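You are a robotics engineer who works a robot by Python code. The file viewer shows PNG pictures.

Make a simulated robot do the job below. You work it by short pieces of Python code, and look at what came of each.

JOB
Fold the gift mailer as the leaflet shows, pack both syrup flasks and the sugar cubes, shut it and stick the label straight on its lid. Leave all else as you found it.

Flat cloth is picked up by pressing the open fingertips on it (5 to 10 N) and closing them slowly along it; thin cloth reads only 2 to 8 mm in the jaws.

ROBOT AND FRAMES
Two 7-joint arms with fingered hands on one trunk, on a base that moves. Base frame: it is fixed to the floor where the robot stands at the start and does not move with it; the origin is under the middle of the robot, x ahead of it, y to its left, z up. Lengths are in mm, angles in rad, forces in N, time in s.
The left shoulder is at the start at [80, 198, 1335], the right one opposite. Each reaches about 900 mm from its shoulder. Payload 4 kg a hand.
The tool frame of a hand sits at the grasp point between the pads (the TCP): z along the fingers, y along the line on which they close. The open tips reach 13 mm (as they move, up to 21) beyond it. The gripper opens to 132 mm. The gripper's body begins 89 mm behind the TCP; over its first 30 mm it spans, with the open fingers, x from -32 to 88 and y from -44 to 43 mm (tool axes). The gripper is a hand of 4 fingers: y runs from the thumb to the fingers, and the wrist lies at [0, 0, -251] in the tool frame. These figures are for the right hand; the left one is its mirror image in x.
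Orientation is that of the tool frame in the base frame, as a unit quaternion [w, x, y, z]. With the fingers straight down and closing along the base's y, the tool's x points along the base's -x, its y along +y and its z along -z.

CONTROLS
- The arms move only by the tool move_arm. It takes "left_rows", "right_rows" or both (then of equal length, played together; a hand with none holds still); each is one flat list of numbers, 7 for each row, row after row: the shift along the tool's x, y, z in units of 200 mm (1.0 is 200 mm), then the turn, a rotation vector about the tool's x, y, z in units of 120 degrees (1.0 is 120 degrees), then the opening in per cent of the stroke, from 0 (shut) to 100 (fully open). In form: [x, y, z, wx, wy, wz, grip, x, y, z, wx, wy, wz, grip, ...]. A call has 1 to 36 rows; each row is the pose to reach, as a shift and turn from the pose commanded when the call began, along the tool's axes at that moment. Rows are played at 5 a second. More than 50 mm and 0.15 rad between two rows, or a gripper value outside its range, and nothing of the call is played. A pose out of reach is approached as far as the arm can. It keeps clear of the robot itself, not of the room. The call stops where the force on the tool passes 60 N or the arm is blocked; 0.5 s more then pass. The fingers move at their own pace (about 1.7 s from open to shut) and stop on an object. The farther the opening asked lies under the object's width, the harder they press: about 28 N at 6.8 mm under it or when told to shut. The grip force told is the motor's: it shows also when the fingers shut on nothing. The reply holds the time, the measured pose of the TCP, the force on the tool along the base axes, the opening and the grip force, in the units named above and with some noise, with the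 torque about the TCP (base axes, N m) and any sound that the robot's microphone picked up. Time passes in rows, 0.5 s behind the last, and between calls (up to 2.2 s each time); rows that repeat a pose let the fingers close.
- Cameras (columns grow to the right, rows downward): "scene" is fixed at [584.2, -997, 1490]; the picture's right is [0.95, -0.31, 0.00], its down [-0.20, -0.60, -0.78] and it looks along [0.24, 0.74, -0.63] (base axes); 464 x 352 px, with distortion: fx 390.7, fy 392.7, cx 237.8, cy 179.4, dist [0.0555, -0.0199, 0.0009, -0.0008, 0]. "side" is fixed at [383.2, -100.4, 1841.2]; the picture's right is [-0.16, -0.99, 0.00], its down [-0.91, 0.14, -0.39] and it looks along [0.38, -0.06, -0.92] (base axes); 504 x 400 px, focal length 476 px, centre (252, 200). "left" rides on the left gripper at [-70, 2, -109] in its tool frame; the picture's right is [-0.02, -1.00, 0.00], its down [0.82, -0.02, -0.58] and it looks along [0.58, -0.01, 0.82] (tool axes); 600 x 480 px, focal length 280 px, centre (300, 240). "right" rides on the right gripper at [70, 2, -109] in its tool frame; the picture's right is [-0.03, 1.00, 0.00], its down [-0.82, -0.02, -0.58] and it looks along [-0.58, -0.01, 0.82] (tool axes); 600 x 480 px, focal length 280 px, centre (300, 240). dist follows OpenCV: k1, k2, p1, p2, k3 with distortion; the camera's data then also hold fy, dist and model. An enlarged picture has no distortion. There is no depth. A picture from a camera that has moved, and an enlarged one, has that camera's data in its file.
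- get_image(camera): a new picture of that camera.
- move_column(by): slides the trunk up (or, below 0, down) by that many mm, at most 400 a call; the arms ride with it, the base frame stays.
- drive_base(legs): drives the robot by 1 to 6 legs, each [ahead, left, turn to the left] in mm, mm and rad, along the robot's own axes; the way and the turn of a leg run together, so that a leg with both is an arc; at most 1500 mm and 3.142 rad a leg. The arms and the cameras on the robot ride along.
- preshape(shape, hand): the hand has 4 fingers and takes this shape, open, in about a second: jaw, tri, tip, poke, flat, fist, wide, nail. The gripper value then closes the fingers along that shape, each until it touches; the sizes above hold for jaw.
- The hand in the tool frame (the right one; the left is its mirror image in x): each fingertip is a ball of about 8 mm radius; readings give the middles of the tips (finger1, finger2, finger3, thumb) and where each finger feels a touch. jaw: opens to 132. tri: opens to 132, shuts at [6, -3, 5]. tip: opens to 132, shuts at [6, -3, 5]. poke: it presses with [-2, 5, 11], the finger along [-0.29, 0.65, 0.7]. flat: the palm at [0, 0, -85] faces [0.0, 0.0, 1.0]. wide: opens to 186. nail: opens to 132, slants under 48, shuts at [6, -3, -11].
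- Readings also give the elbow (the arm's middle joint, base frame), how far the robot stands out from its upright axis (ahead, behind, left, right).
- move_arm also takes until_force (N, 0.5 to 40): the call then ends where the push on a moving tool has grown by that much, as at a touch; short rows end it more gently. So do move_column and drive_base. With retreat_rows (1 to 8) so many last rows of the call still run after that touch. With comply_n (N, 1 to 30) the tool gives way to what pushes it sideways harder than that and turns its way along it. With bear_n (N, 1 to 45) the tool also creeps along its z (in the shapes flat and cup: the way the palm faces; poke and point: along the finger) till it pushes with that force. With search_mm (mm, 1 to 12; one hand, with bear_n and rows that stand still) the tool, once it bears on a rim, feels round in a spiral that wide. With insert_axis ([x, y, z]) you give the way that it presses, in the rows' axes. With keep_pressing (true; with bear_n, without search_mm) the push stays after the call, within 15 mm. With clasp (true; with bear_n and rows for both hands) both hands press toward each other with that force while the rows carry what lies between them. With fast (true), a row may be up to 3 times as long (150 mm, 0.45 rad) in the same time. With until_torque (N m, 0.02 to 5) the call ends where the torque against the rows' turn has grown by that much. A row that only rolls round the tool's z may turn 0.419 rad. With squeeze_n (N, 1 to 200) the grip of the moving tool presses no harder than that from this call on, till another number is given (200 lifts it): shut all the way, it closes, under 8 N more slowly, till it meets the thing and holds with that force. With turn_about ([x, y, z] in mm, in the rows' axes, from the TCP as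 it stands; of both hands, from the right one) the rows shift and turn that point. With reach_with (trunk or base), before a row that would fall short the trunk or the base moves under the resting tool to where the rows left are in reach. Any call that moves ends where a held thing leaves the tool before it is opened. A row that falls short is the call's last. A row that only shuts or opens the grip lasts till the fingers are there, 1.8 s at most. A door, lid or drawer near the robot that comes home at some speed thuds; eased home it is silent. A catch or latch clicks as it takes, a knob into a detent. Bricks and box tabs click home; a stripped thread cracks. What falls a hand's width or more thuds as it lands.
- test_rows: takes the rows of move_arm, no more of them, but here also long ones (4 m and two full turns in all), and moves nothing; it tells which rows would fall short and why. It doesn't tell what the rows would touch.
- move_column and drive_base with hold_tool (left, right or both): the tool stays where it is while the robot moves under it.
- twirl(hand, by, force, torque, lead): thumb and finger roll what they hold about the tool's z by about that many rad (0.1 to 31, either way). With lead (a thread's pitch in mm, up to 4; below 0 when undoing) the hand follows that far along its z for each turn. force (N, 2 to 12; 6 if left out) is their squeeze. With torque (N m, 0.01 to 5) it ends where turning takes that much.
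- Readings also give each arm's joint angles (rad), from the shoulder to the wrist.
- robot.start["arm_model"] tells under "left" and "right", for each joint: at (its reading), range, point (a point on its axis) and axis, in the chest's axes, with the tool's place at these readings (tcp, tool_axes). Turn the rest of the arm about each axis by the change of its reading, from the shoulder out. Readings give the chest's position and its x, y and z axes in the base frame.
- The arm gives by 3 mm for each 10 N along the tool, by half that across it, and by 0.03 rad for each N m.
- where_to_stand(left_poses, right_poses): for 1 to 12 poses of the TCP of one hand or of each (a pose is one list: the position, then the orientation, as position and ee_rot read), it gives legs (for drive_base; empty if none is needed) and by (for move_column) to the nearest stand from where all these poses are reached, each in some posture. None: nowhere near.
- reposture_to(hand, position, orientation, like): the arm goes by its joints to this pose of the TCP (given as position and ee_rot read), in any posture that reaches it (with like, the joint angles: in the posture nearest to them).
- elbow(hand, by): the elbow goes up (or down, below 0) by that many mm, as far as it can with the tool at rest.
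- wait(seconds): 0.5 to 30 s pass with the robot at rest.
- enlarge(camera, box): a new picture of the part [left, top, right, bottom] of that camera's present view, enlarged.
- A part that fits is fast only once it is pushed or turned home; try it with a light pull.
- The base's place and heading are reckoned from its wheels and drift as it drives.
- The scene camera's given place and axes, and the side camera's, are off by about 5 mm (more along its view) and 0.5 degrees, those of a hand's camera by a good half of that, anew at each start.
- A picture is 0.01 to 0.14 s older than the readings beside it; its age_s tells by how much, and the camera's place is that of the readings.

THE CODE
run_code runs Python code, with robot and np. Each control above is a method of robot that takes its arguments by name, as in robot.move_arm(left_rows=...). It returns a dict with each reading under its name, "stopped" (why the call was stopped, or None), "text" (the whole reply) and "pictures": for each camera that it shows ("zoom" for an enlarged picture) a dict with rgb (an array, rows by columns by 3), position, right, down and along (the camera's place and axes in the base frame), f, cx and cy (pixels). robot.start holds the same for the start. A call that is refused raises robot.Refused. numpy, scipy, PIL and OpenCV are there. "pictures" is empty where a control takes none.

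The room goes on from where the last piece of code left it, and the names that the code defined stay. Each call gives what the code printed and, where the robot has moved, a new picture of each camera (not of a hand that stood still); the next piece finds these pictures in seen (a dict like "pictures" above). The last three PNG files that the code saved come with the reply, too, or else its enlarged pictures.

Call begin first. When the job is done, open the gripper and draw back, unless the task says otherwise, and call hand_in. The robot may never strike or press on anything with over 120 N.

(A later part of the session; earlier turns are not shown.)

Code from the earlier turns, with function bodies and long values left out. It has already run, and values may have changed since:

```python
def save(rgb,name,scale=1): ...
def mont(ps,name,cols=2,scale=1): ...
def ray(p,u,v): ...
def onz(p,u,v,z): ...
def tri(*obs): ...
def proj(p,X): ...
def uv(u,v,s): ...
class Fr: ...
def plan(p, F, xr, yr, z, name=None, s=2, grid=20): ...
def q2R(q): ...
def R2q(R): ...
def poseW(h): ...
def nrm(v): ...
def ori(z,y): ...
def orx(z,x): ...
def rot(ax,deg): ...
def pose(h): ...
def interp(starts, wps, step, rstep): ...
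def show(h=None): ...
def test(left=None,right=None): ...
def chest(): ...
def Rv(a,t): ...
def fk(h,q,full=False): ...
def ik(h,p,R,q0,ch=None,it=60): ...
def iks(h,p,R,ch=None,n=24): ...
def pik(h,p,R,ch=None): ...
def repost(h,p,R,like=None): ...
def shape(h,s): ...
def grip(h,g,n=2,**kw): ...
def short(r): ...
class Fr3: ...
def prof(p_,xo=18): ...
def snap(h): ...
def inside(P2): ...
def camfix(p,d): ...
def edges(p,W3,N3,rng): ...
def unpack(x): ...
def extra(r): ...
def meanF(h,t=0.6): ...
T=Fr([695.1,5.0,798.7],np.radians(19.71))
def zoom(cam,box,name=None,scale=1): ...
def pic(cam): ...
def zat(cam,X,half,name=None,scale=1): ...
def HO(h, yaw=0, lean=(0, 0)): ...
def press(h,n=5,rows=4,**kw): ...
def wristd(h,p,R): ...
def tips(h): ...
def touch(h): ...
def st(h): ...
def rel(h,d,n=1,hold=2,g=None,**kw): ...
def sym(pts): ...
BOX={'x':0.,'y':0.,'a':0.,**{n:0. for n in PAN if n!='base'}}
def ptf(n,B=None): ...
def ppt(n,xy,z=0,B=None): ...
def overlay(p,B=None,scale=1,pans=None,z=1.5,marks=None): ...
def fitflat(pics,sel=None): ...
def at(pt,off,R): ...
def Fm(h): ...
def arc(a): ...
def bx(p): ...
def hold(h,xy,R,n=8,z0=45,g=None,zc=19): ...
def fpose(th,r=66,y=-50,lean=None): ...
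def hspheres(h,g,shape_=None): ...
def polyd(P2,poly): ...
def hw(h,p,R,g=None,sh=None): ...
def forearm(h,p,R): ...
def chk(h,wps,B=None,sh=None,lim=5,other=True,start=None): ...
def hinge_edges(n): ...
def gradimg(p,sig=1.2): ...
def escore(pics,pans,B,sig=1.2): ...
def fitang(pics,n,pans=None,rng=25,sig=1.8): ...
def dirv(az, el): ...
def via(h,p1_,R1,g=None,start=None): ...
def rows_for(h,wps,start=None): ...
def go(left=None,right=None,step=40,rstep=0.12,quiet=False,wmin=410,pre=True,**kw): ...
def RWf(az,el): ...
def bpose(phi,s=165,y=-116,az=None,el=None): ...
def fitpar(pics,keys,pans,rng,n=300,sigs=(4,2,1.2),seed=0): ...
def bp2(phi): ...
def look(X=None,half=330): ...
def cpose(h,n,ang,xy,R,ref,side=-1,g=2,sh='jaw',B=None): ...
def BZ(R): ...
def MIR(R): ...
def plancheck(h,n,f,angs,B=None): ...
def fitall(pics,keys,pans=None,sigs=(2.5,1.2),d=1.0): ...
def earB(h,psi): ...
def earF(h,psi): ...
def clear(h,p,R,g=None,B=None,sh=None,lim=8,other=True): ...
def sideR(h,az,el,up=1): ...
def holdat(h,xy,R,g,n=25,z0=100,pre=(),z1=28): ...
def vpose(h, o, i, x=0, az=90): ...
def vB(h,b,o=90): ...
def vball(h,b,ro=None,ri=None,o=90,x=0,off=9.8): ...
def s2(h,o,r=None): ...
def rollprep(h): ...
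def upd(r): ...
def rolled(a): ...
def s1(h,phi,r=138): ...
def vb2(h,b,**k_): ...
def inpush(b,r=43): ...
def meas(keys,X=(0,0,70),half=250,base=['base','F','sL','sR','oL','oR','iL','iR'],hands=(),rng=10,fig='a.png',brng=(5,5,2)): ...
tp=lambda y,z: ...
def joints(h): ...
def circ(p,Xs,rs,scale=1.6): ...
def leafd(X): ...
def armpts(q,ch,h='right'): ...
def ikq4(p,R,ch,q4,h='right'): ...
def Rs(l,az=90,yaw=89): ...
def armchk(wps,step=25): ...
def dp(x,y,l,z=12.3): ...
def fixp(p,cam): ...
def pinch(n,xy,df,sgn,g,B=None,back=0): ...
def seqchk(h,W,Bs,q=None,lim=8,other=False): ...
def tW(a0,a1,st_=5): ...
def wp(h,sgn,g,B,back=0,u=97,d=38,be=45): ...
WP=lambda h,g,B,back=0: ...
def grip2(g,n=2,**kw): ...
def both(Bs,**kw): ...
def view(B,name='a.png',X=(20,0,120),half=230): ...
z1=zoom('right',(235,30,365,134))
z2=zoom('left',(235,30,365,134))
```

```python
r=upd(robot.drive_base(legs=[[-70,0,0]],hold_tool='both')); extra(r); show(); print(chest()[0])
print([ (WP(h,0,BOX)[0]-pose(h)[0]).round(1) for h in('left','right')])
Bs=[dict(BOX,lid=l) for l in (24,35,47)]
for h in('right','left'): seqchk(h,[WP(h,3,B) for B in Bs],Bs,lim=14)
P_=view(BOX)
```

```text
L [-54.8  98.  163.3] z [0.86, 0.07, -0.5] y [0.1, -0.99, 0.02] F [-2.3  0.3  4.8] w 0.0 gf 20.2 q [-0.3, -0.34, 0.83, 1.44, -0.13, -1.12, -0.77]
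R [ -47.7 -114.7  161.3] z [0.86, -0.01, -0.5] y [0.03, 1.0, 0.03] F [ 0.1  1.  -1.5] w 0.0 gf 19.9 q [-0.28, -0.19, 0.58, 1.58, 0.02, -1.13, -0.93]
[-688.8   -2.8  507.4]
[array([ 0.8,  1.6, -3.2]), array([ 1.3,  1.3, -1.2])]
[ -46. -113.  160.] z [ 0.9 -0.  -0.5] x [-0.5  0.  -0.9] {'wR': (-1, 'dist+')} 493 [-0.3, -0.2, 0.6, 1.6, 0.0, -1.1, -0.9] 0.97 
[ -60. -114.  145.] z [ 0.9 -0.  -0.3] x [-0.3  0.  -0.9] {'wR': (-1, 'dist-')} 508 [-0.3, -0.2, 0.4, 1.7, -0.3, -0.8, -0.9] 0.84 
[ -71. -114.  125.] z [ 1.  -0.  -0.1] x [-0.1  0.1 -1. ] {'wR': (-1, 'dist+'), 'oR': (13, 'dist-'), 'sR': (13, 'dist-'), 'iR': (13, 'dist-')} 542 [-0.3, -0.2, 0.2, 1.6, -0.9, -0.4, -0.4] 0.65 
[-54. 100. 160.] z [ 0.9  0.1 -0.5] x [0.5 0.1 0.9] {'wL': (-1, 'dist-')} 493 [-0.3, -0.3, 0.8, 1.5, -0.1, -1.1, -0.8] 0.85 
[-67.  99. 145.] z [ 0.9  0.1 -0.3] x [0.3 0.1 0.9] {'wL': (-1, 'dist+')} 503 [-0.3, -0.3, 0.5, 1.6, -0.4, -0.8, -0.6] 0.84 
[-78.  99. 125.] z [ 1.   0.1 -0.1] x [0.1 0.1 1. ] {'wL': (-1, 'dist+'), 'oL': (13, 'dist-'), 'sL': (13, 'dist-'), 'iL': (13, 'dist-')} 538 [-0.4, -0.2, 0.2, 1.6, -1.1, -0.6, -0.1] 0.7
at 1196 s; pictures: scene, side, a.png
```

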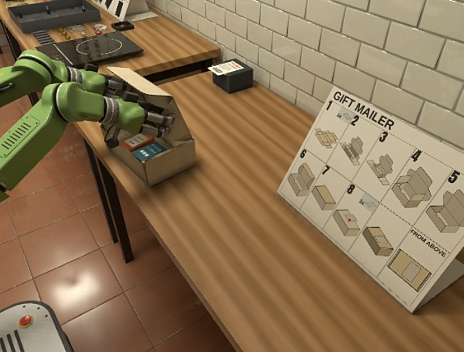

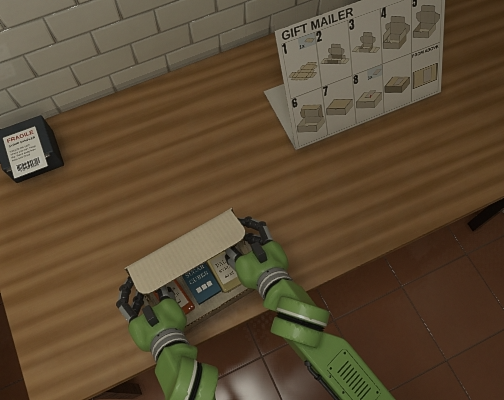

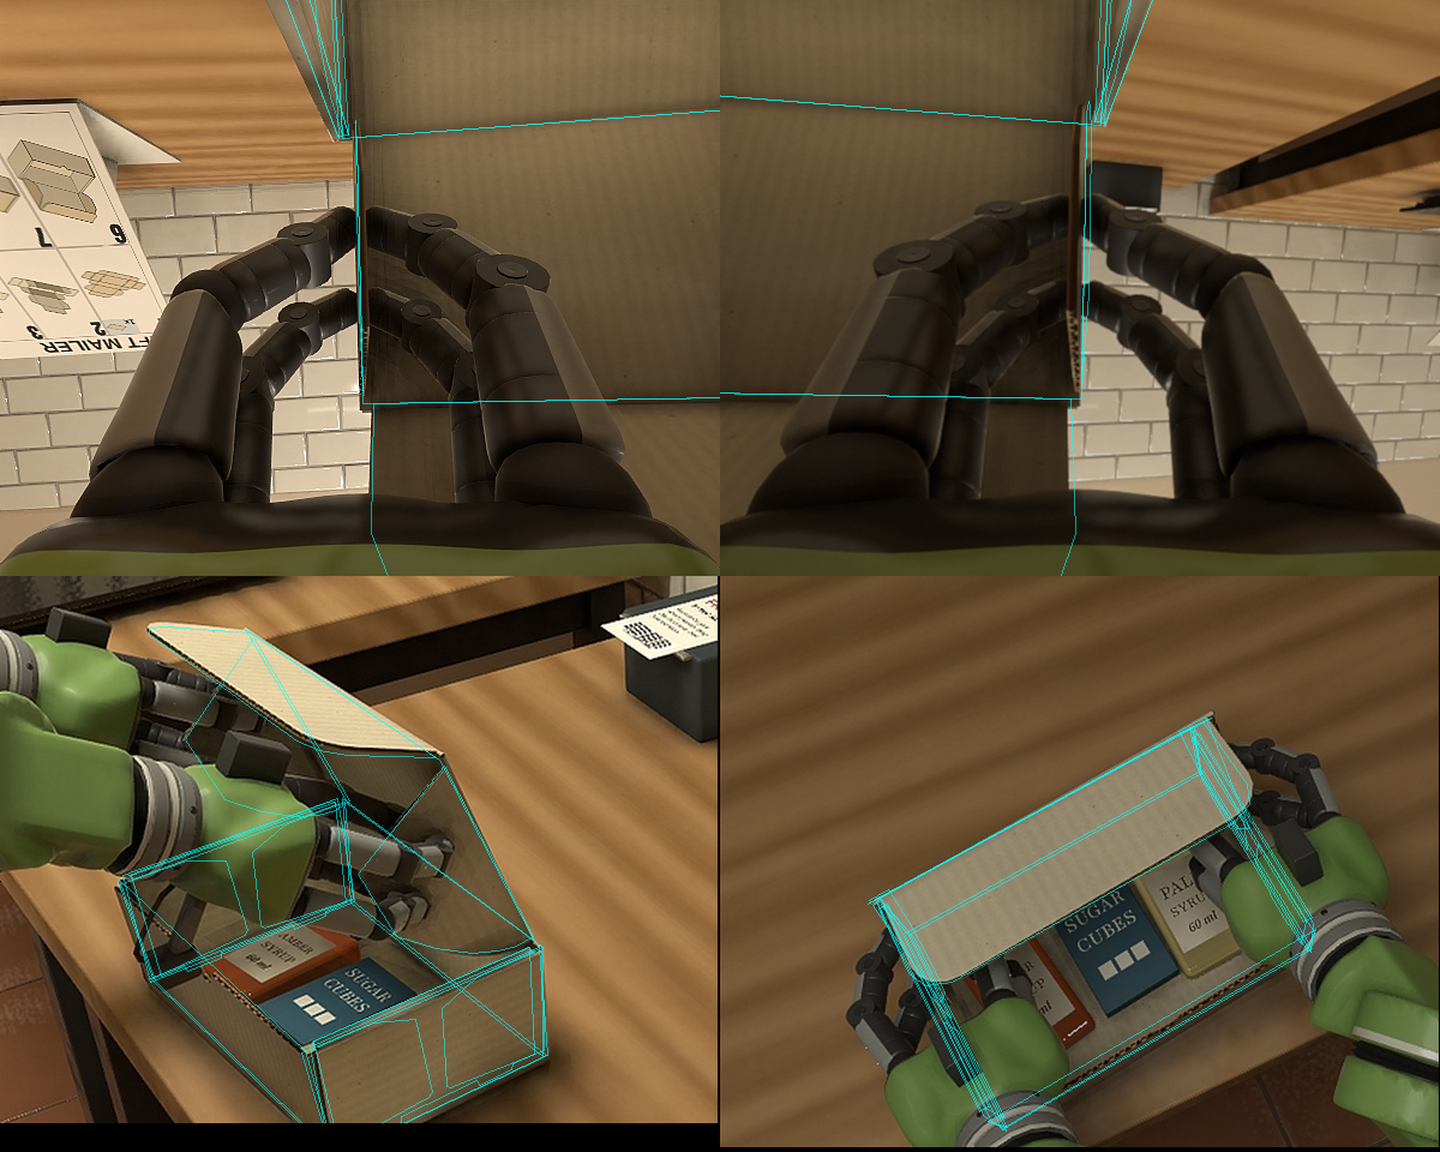

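```python
BOX['y']-=0.8
both([dict(BOX,lid=l) for l in np.linspace(24,47,8)[1:]],rstep=0.05,until_force=12,wmin=398)
BOX['lid']=46
P_=view(BOX)
z3=zat('scene',bx((30,-110,110)),100,'b.png',2)
```

```text
L [-78.2  97.4 127.3] z [0.99, 0.08, -0.12] y [0.08, -1.0, 0.05] F [-3.   0.5  7. ] w 0.0 gf 19.7 q [-0.37, -0.32, 0.39, 1.53, -1.1, -0.57, -0.12]
R [ -70.3 -113.7  124.2] z [0.99, -0.01, -0.12] y [0.02, 1.0, 0.05] F [ 0.3 -0.2 -2.9] w 0.0 gf 20.3 q [-0.32, -0.2, 0.19, 1.63, -0.95, -0.42, -0.35]
at 1199 s; pictures: scene, right, left, side, a.png, b.png
```

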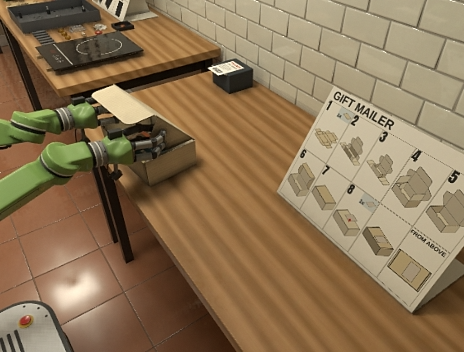

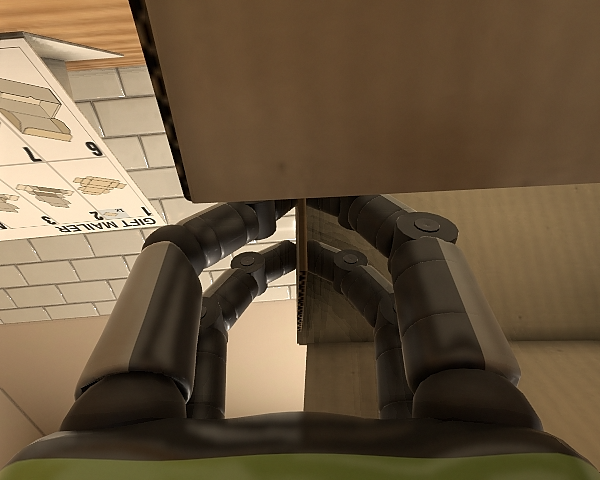

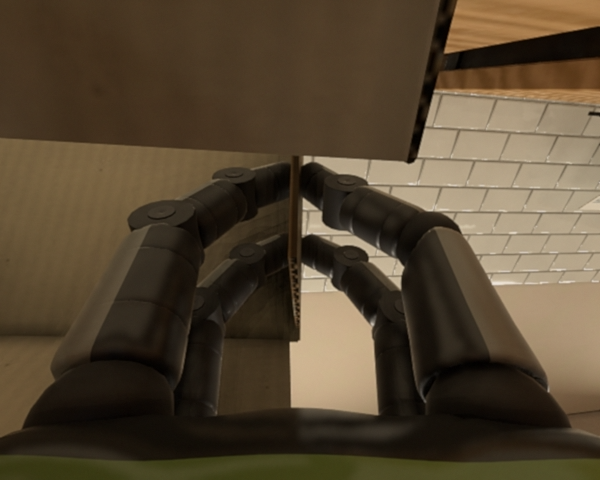

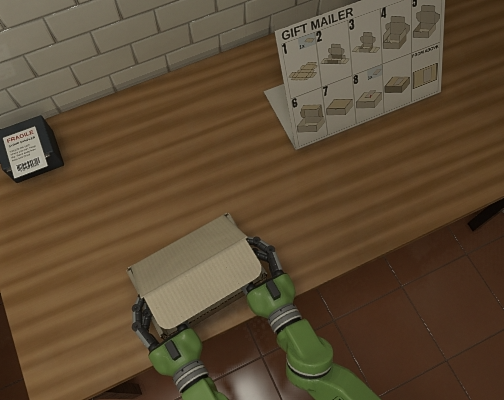

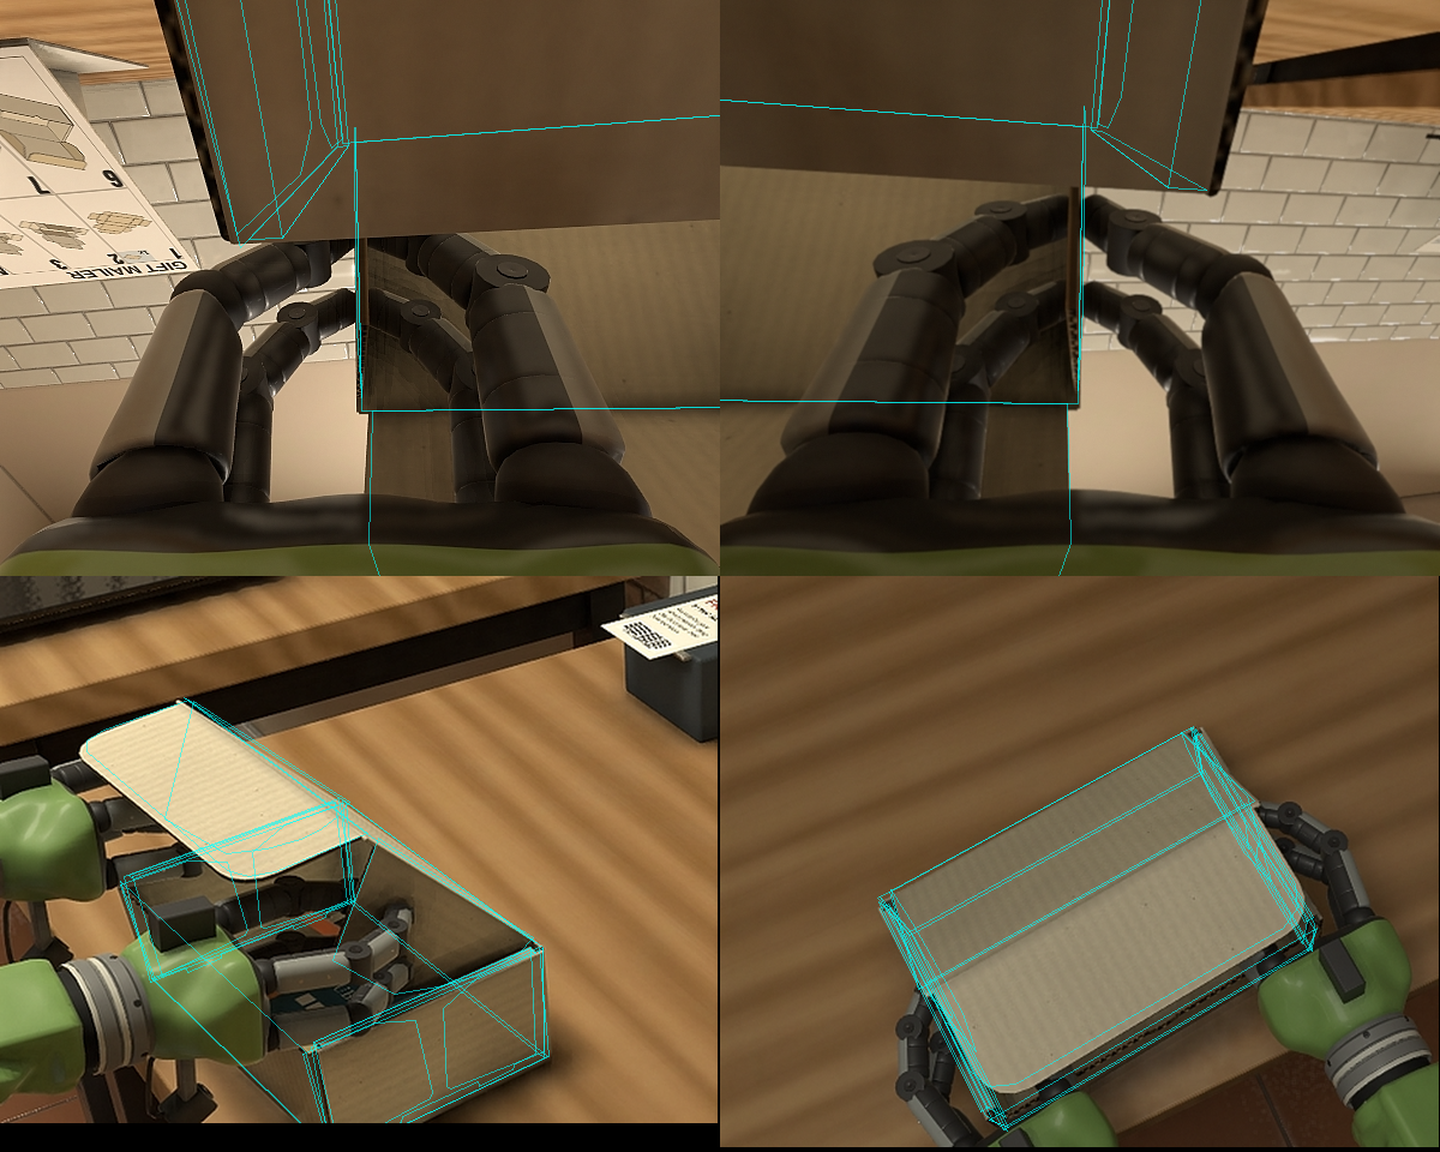

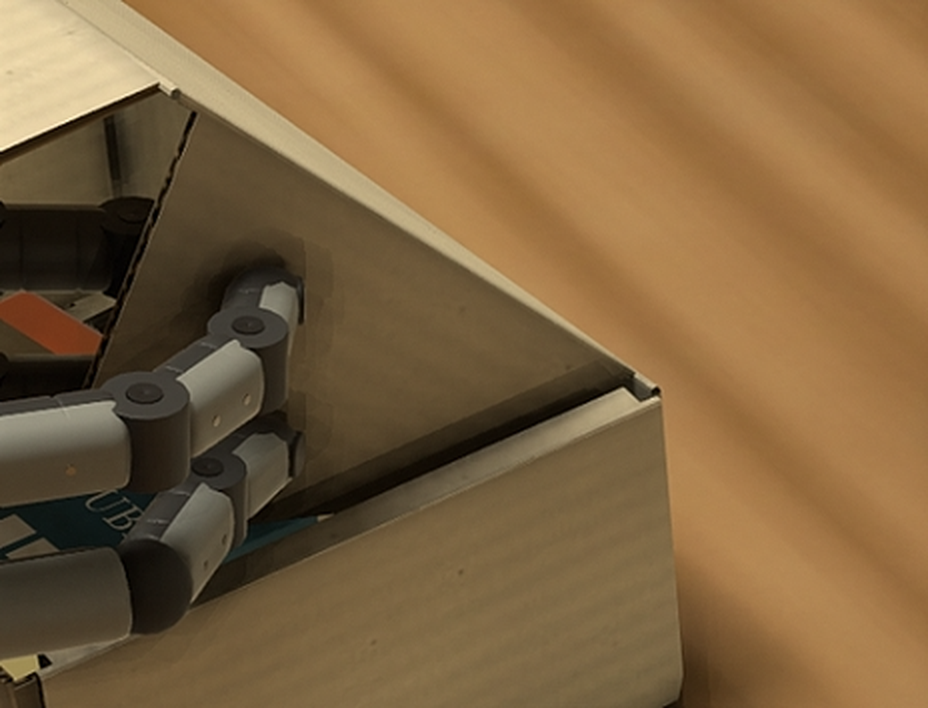

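```python
BOX.update(lid=47,wL=90,tuck=50)
grip('left',20,2)
p,R=pose('left')
go(left=(p-R[:,2]*85,R,20),step=12,until_force=5); show('right')
RL=rot('z',BOX['a'])@HO('left',0,(-10,0))
def lidpose(l,u=88,y=50,off=0,R=None,g=40):
    R=RL if R is None else R
    B=dict(BOX,lid=l); Rp,t=ptf('lid',B); pt=Rp@np.array([157.7+u,y,-(1.5+8+off)])+t
    return (at(pt,(-18,0,5),R),R,g)
print(lidpose(47)[0],clear('left',*lidpose(47),lim=15))
w=[(pose('left')[0]+[-10,110,15],R,40)]
w+=via('left',(-100,235,160),RL,40,start=w[0][:2])+[(lidpose(47,y=215,off=20)),lidpose(47,off=20)]
chk('left',w,lim=12); test(left=w); print([round(wristd('left',a_,b_)) for a_,b_,_ in w])
```

```text
L [-162.    90.9  134.3] z [0.99, 0.08, -0.13] y [0.09, -1.0, 0.05] F [0.5 0.4 0.2] w 27.7 gf 0.1 q [-0.54, -0.55, 0.39, 1.76, -1.12, -0.76, 0.02]
R [ -69.5 -113.8  124.7] z [0.99, -0.01, -0.12] y [0.02, 1.0, 0.05] F [ 0.8 -0.6  1.9] w 0.3 gf 20.3 q [-0.32, -0.2, 0.2, 1.63, -0.94, -0.42, -0.36]
[-15.2  43.6 161.5] {'lid': (0, 'dist+'), 'wL': (9, 'mid-')}
  seg 0 {} wd 376
  seg 1 {} wd 335
  seg 2 {} wd 332
  seg 3 {} wd 350
every row is in reach
left fingertips at the last pose, as now bent (base frame): [[673.0, 21.0, 967.0], [706.0, 34.0, 973.0], [690.0, 73.0, 973.0], [658.0, 60.0, 967.0]]
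[376, 335, 341, 393, 476, 564, 645]
at 1206 s; pictures: scene, left, side
```

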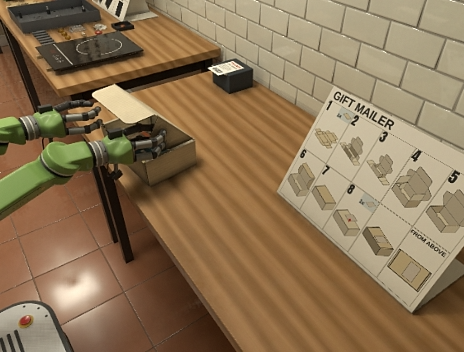

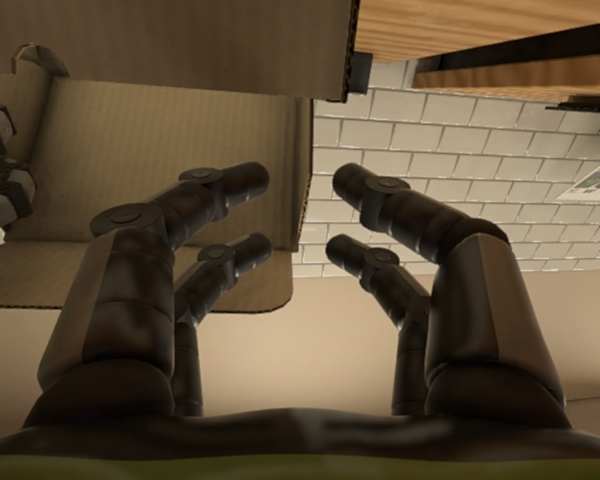

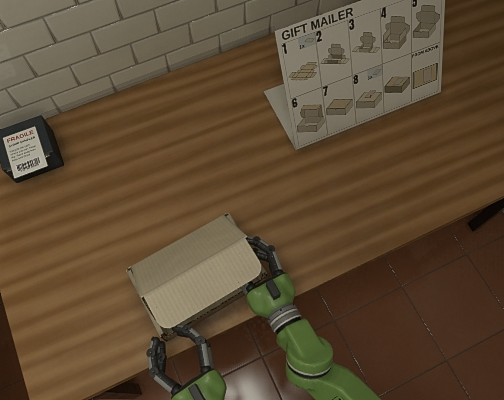

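```python
p,R=pose('left'); Ry=rot('z',10)@R
w=[(np.array([-125,185,138.]),Ry,20),(np.array([-25,225,142.]),Ry,20)]
w+=via('left',(-5,225,168),RL,40,start=w[-1][:2])+[(lidpose(47,y=170,off=20)),lidpose(47,off=20)]
chk('left',w,lim=15); test(left=w); print([round(wristd('left',a_,b_)) for a_,b_,_ in w])
```

```text
every row is in reach
left fingertips at the last pose, as now bent (base frame): [[673.0, 21.0, 967.0], [706.0, 34.0, 973.0], [690.0, 73.0, 973.0], [658.0, 60.0, 967.0]]
[483, 482, 445, 452, 497, 567, 566, 645]
at 1206 s; pictures: scene, side
```

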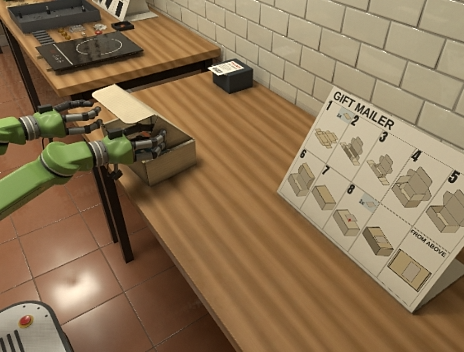

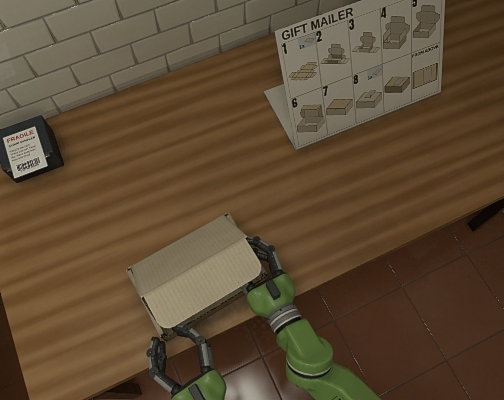

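```python
go(left=w,step=25,rstep=0.1)
r=go(left=lidpose(47,off=-4),step=1.5,until_force=2); print(touch('left')); show('right')
def lidang(h='left'):
    # lid angle from the near fingertips
    X=tips(h); X=X[np.argsort(X[:,0])[:2]].mean(0); Rp,t=ptf('B',BOX); H=Rp@np.array([157.7,0,0])+t; d=rot('z',-BOX['a'])@(X-H); r_=np.hypot(d[0],d[2])
    return 180-BOX['B']-(np.degrees(np.arctan2(d[2],-d[0]))-np.degrees(np.arcsin(9.5/r_))), r_
print(lidang())
P_=view(BOX)
```

```text
L [  1.2  46.7 174.8] z [0.18, 0.01, -0.98] y [0.03, -1.0, -0.0] F [-0.4  0.9  0. ] w 53.0 gf 0.0 q [-0.24, 0.66, 0.82, 0.3, 0.59, -1.96, -0.64]
  STOPPED: stopped in row 16 (left hand): the force on the tool changed by as much as was asked; the commanded pose now lies on the row's line, as far along as the tool got
L [-14.8  41.3 163.9] z [0.18, 0.0, -0.98] y [0.03, -1.0, 0.0] F [-0.6 -0.7  1.2] w 52.9 gf 0.0 q [-0.25, 0.56, 0.9, 0.33, 0.6, -1.98, -0.62]
[[-22.8, 33.1, 13.9], None, None, None]
R [ -69.7 -114.1  124.6] z [0.99, -0.01, -0.12] y [0.02, 1.0, 0.05] F [-1.  -1.8  0.3] w 0.3 gf 20.2 q [-0.32, -0.21, 0.2, 1.64, -0.94, -0.42, -0.35]
(np.float64(45.7506642287836), np.float64(90.27542941000871))
at 1217 s; pictures: scene, left, side, a.png
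```

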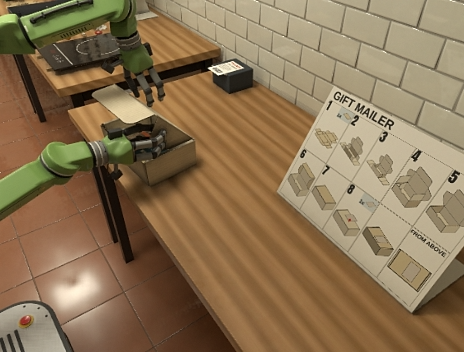

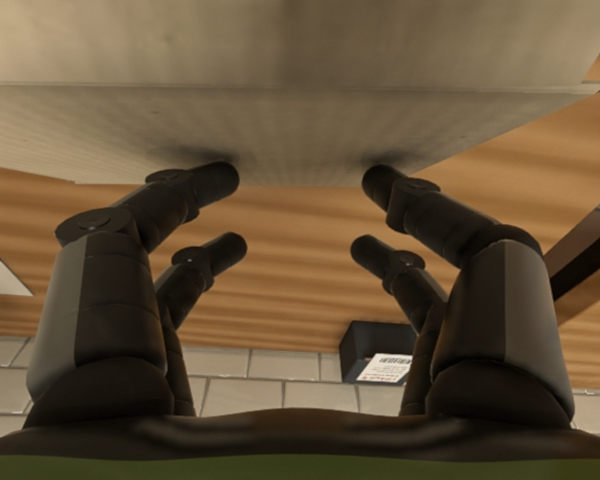

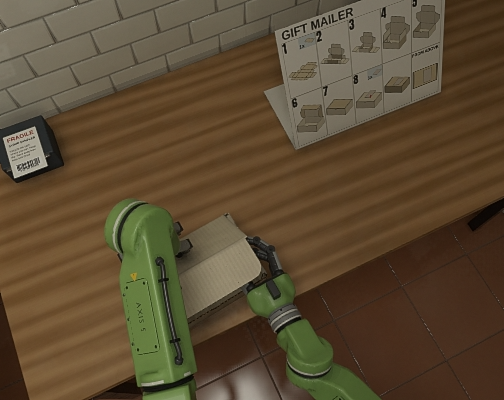

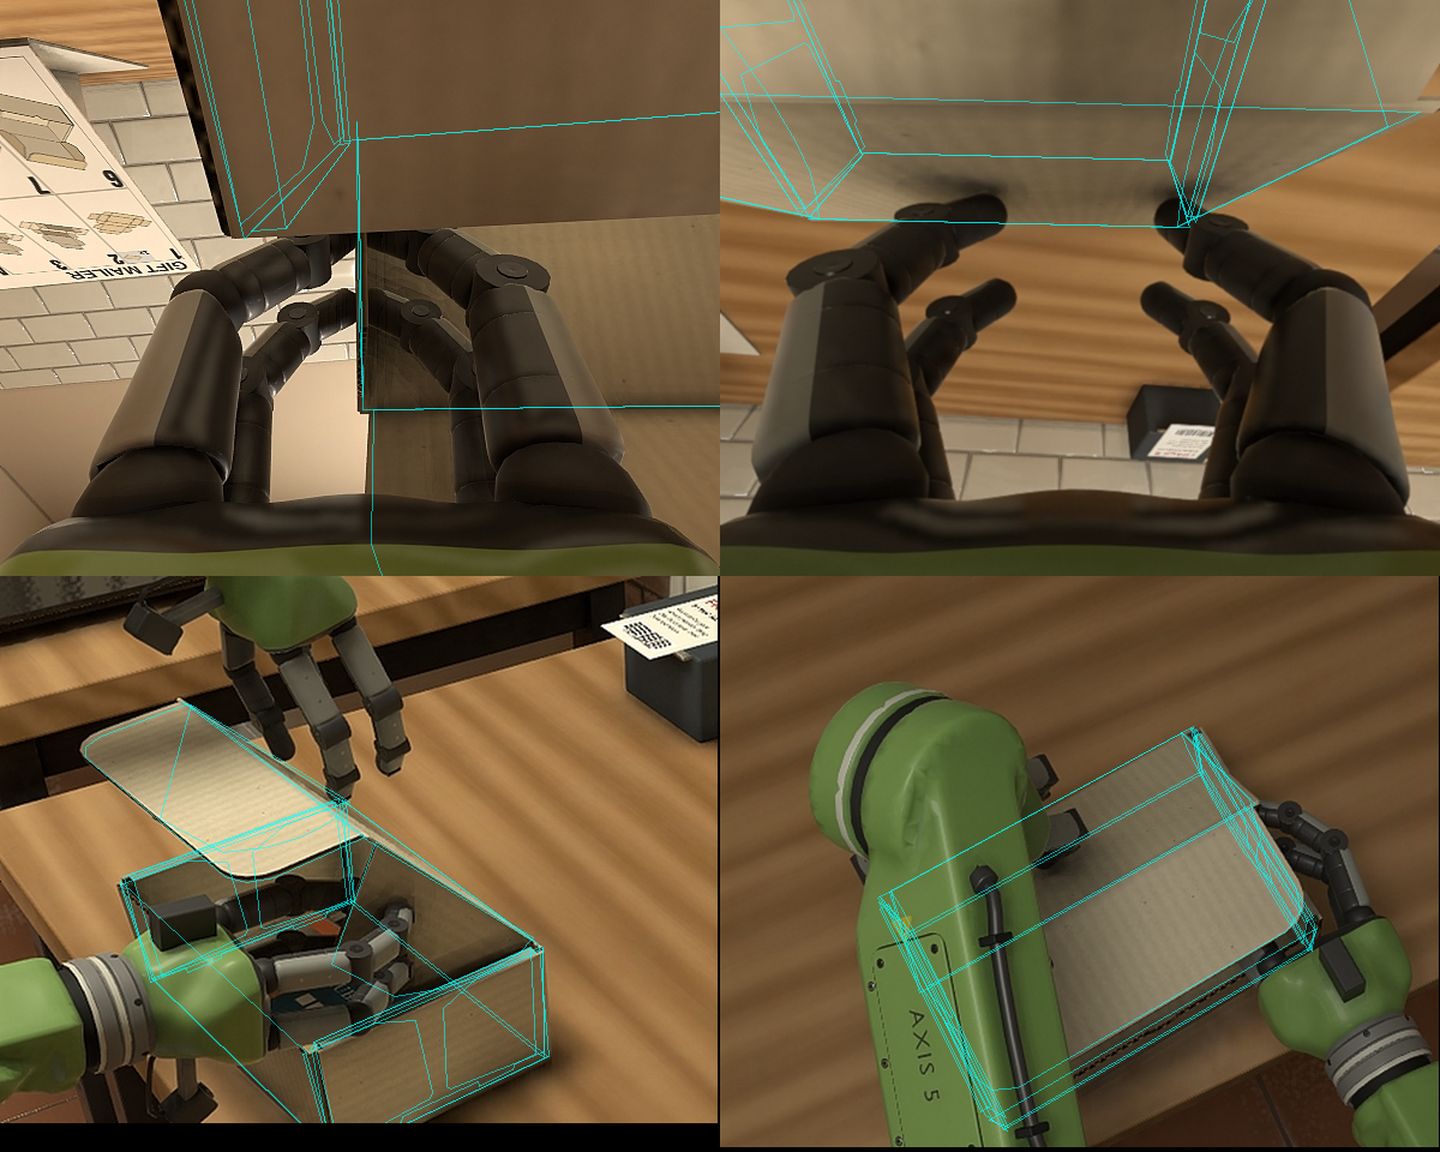

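```python
BOX.update(wR=90)
grip('right',20,2)
p,R=pose('right')
go(right=(p-R[:,2]*85,R,20),step=12,until_force=5); show('left')
go(left=[lidpose(l) for l in (48,50,52,54)],step=3,until_force=8); BOX['lid']=54; print(lidang())
RT=rot('z',BOX['a'])@HO('right',0,(-30,0))
def tuckpose(tau,l,r=38,y=-35,off=0,g=0):
    B=dict(BOX,lid=l,tuck=tau); Rp,t=ptf('tuck',B); pt=Rp@np.array([305.7+r,y,-(9.5+off)])+t
    return (at(pt,(-18,0,4),RT),RT,g)
p,R=pose('right'); Ry=rot('z',-10)@R
w=[(np.array([-115,-200,138.]),Ry,20),(np.array([-20,-240,142.]),Ry,20)]
w+=via('right',(-50,-235,205),RT,0,start=w[-1][:2])+[tuckpose(50,54,33,y=-140,off=30),tuckpose(50,54,33,off=28)]
chk('right',w,lim=12); test(right=w); print([round(wristd('right',a_,b_)) for a_,b_,_ in w])
for tau,l in ((60,54),(75,54),(101,54),(101,64),(101,72)):
    w_=tuckpose(tau,l); print(tau,l,w_[0].round(),round(wristd('right',*w_[:2])),clear('right',*w_,B=dict(BOX,lid=l,tuck=tau),lim=15,other=lidpose(l)), ppt('tuck',(380.8,0),-1.5,dict(BOX,lid=l,tuck=tau)).round(), ppt('F',(-156.7,0),1.5).round())
```

```text
R [-152.8 -112.8  136.8] z [0.99, -0.01, -0.12] y [0.02, 1.0, 0.05] F [-0.3 -0.3 -0.4] w 26.8 gf 0.1 q [-0.44, -0.44, 0.19, 1.88, -1.01, -0.54, -0.22]
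L [-14.8  41.  163.8] z [0.18, 0.0, -0.98] y [0.03, -1.0, 0.0] F [1.3 0.1 0.4] w 52.9 gf 0.1 q [-0.25, 0.56, 0.9, 0.33, 0.6, -1.98, -0.62]
L [-21.6  42.4 155.9] z [0.17, 0.01, -0.99] y [0.04, -1.0, 0.0] F [ 1.2 -1.4  2.6] w 52.8 gf 0.0 q [-0.25, 0.52, 0.93, 0.34, 0.6, -1.98, -0.61]
(np.float64(52.733099596188616), np.float64(88.41988491356538))
  seg 0 {'tuck': (-7, 'mid+', 0.2)} wd 473
  seg 5 {} wd 391
  seg 6 {} wd 402
every row is in reach
right fingertips at the last pose, as now bent (base frame): [[552.0, -72.0, 985.0], [581.0, -60.0, 1004.0], [596.0, -99.0, 1004.0], [567.0, -111.0, 986.0]]
[473, 483, 430, 419, 448, 391, 460]
60 54 [-146.  -46.  168.] 469 {'tuck': (-8, 'dist+')} [-162.  -12.  153.] [-141.  -11.   82.]
75 54 [-143.  -46.  158.] 474 {'tuck': (-1, 'dist+')} [-153.  -11.  136.] [-141.  -11.   82.]
101 54 [-134.  -46.  144.] 488 {'tuck': (-1, 'dist+')} [-128.  -10.  113.] [-141.  -11.   82.]
101 64 [-143.  -46.  118.] 490 {'tuck': (-1, 'dist+')} [-131.  -11.   86.] [-141.  -11.   82.]
101 72 [-147.  -46.   97.] 495 {'F': (10, 'dist+'), 'tuck': (-1, 'dist-')} [-130.  -11.   65.] [-141.  -11.   82.]
at 1226 s; pictures: scene, right, left, side
```

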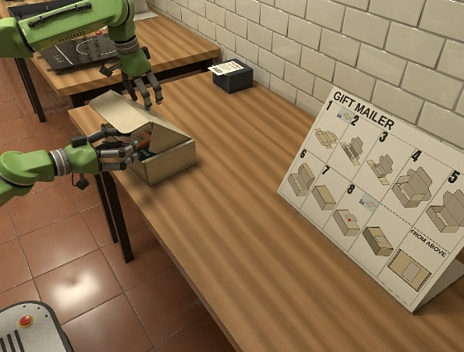

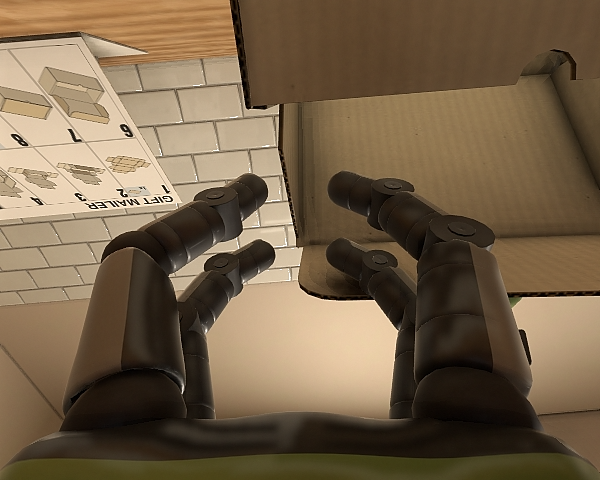

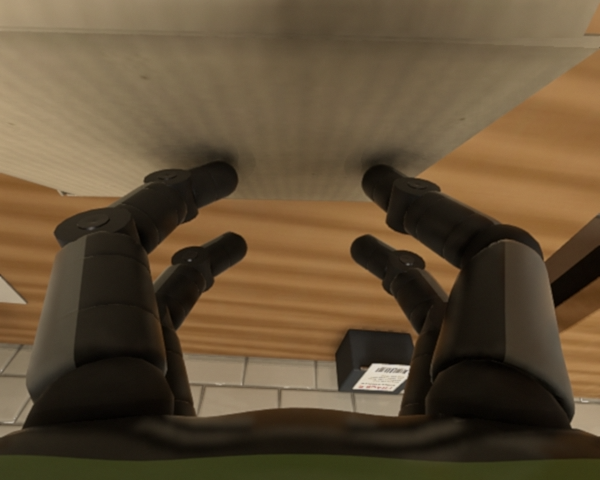

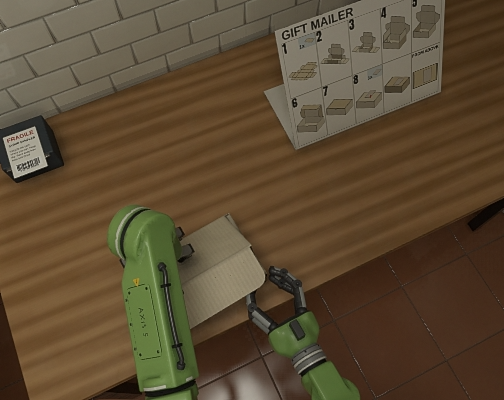

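```python
p,R=pose('right')
w=[(p+[-4,-8,-12],R,20),(np.array([-135,-175,126.]),Ry,20),(np.array([-105,-210,135.]),Ry,20),(np.array([-20,-240,142.]),Ry,20)]
w+=via('right',(-50,-235,205),RT,0,start=w[-1][:2])+[(np.array([-95,-130,215.]),RT,0),(np.array([-120,-60,212.]),RT,0),tuckpose(50,54,33,off=28)]
ok=chk('right',w,lim=8); print(ok,[round(wristd('right',a_,b_)) for a_,b_,_ in w])
go(right=w,step=25,rstep=0.1)
P_=view(BOX)
```

```text
seg 0 {'tuck': (1, 'mid+', 0.5)} wd 488
  seg 1 {'tuck': (6, 'mid+', 0.2)} wd 493
False [491, 502, 468, 483, 430, 419, 448, 449, 476, 460]
R [-146.5  -44.1  202.9] z [0.5, 0.01, -0.87] y [-0.04, 1.0, -0.0] F [ 0.7  0.2 -0.5] w 0.0 gf 20.1 q [-0.45, -0.29, 1.2, 1.3, 0.54, -2.13, -0.52]
at 1232 s; pictures: scene, right, side, a.png
```

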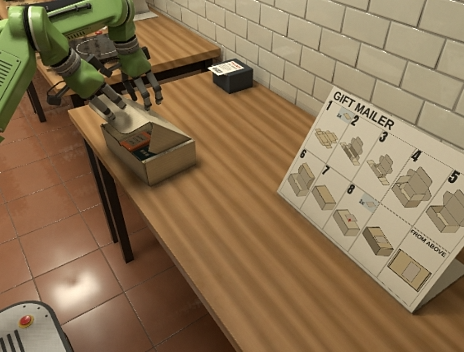

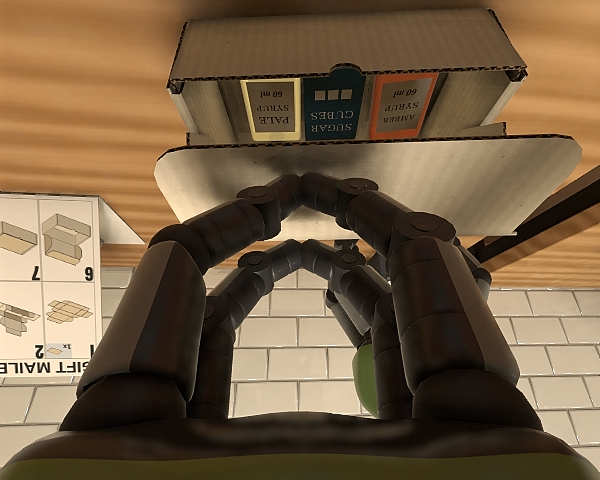

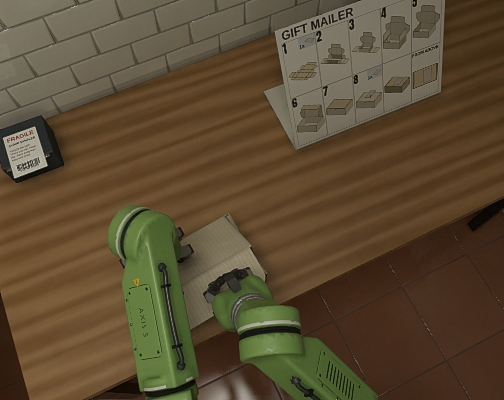

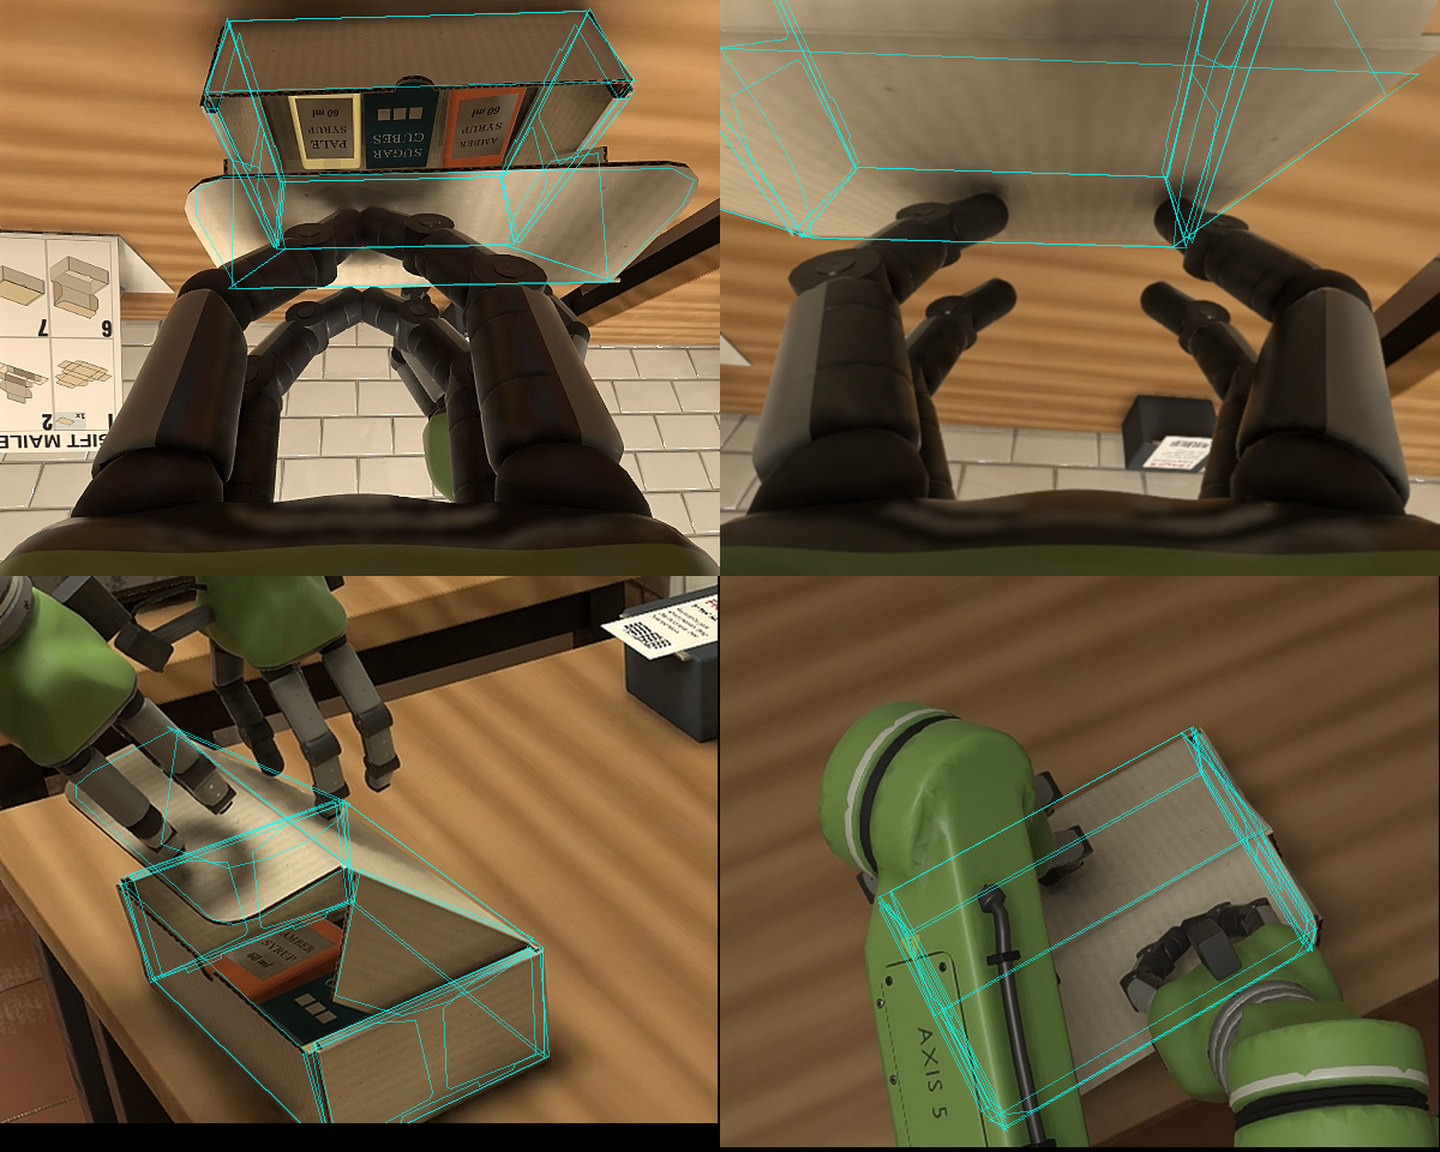

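```python
BOX.update(B=87,lid=52.3)
LL=52.3
w=[tuckpose(50,LL,33,off=14)]+[tuckpose(t,LL,r_) for t,r_ in ((50,33),(60,34),(70,36),(80,38),(90,39),(100,39))]
go(right=w,step=4,until_force=12); show('left')
BOX['tuck']=100
P_=view(BOX)
```

```text
R [-136.6  -46.   142.8] z [0.5, 0.02, -0.86] y [-0.03, 1.0, 0.0] F [-1.8 -0.8  2. ] w 0.0 gf 20.2 q [-0.43, -0.28, 1.06, 1.3, 0.44, -1.91, -0.63]
L [-21.7  44.  154.9] z [0.17, 0.01, -0.99] y [0.04, -1.0, -0.01] F [-0.  -0.3  0.2] w 52.8 gf 0.2 q [-0.25, 0.52, 0.93, 0.34, 0.6, -1.99, -0.61]
at 1236 s; pictures: scene, right, side, a.png
```

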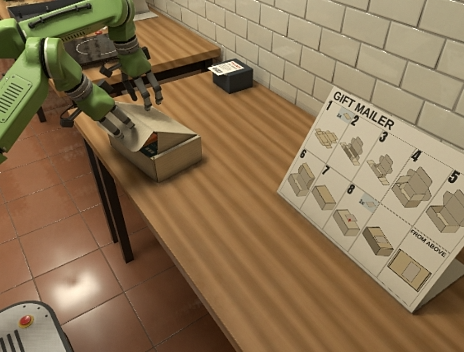

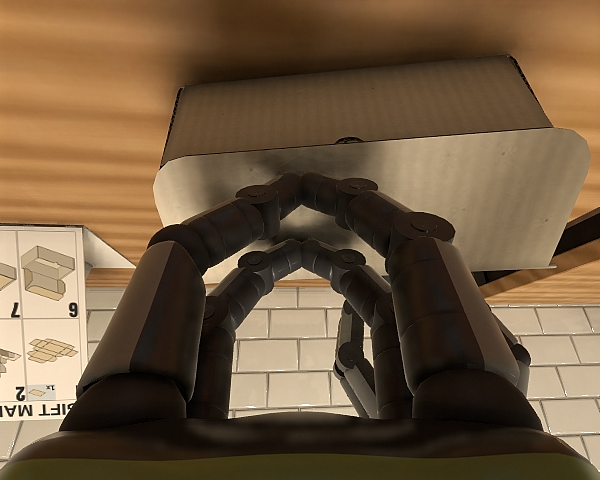

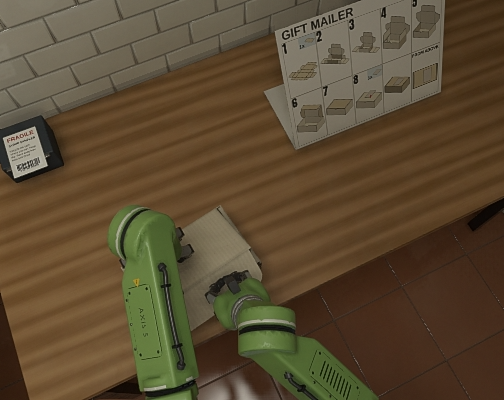

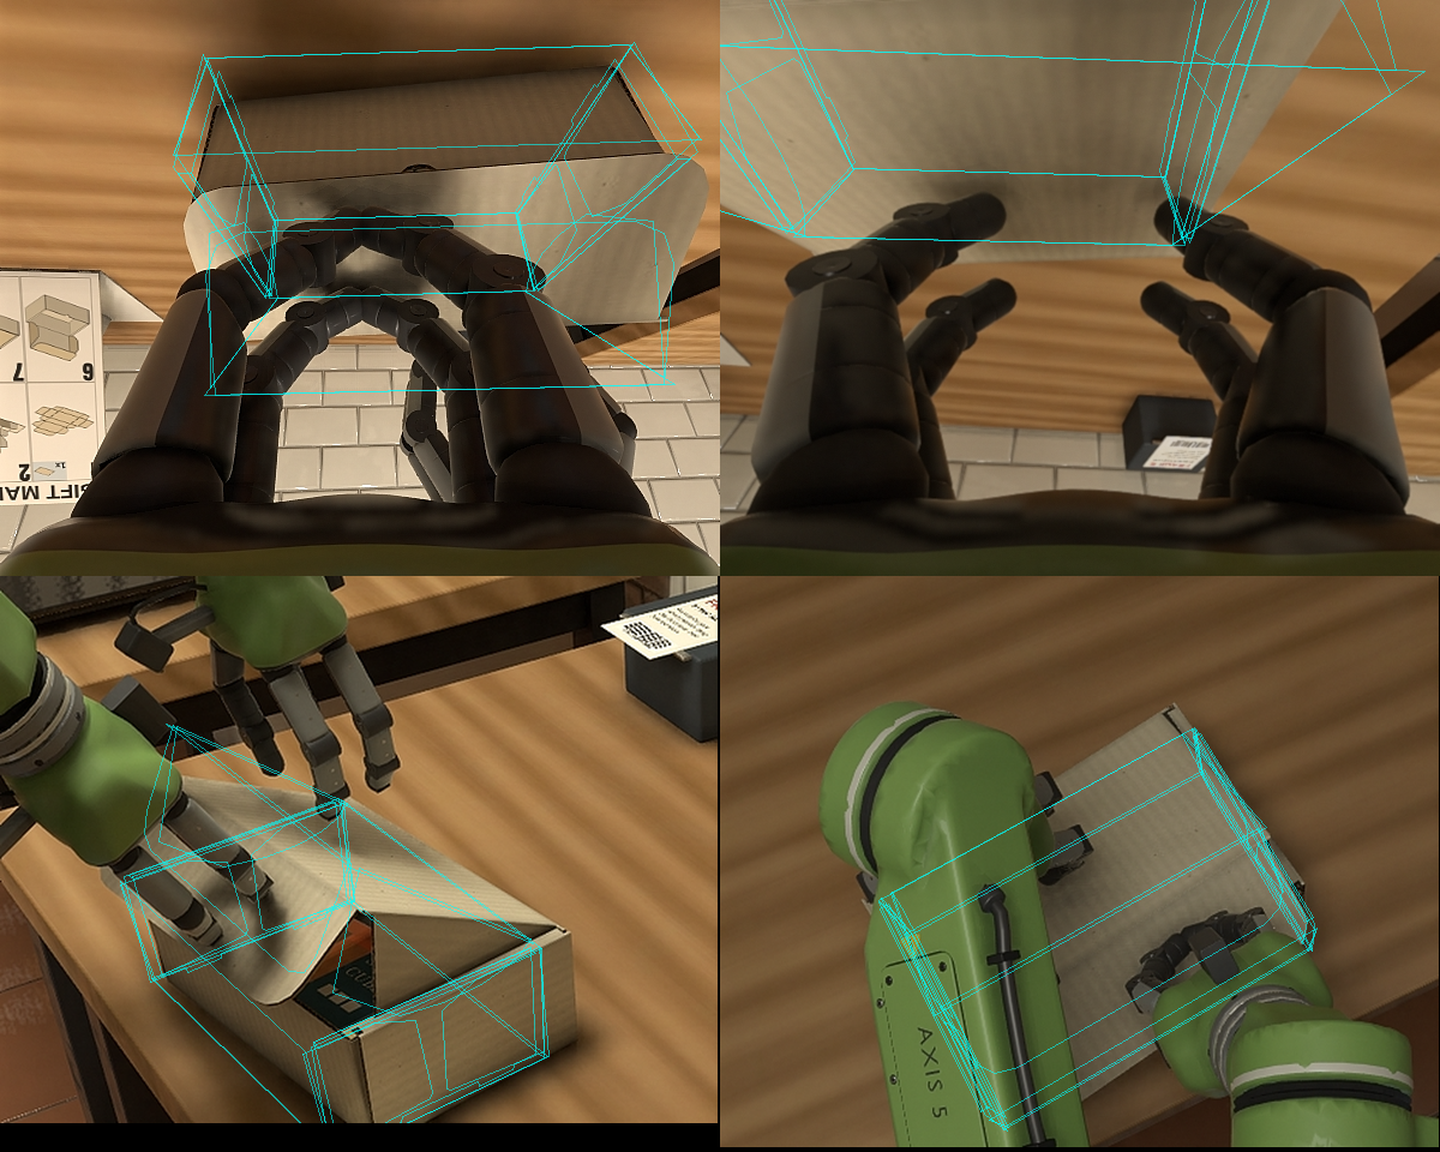

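```python
k=1.2*1.29; ps=P_[2]
for nm,u,v,z in (('BRbot',577,1040,0.5),('BRtop',572,931,84),('FRtop',350,1036,82)):
    print(nm,T.l(onz(ps,u/k,(v-576)/k,798.7+z)).round(1))
pr=P_[0]
for nm,u,v,z in (('FRbot',220,103,1.5),('FLbot',612,66,1.5)):
    print(nm,T.l(onz(pr,u/1.2,v/1.2,798.7+z)).round(1))
BOX.update(x=-33,y=-3,a=5.5,lid=64,tuck=70)
fitpar([P_[0],P_[2],P_[3]],['x','y','a'],['F','oR','sR'],(6,5,2),n=150,sigs=(3,1.5))
fitpar([P_[0],P_[2],P_[3]],['lid','tuck'],['lid','tuck','wR'],(6,15),n=150,sigs=(3,1.5))
P_=view(BOX)
```

```text
BRbot [  47.5 -119.3    0.5]
BRtop [  48.2 -121.    84. ]
FRtop [-109.7 -131.    82. ]
FRbot [-103.5 -132.     1.5]
FLbot [-128.3  106.     1.5]
{'x': -44.91, 'y': -6.34, 'a': 6.54} 13.4
{'lid': 65.44, 'tuck': 61.59} 15.0
at 1236 s; pictures: a.png
```

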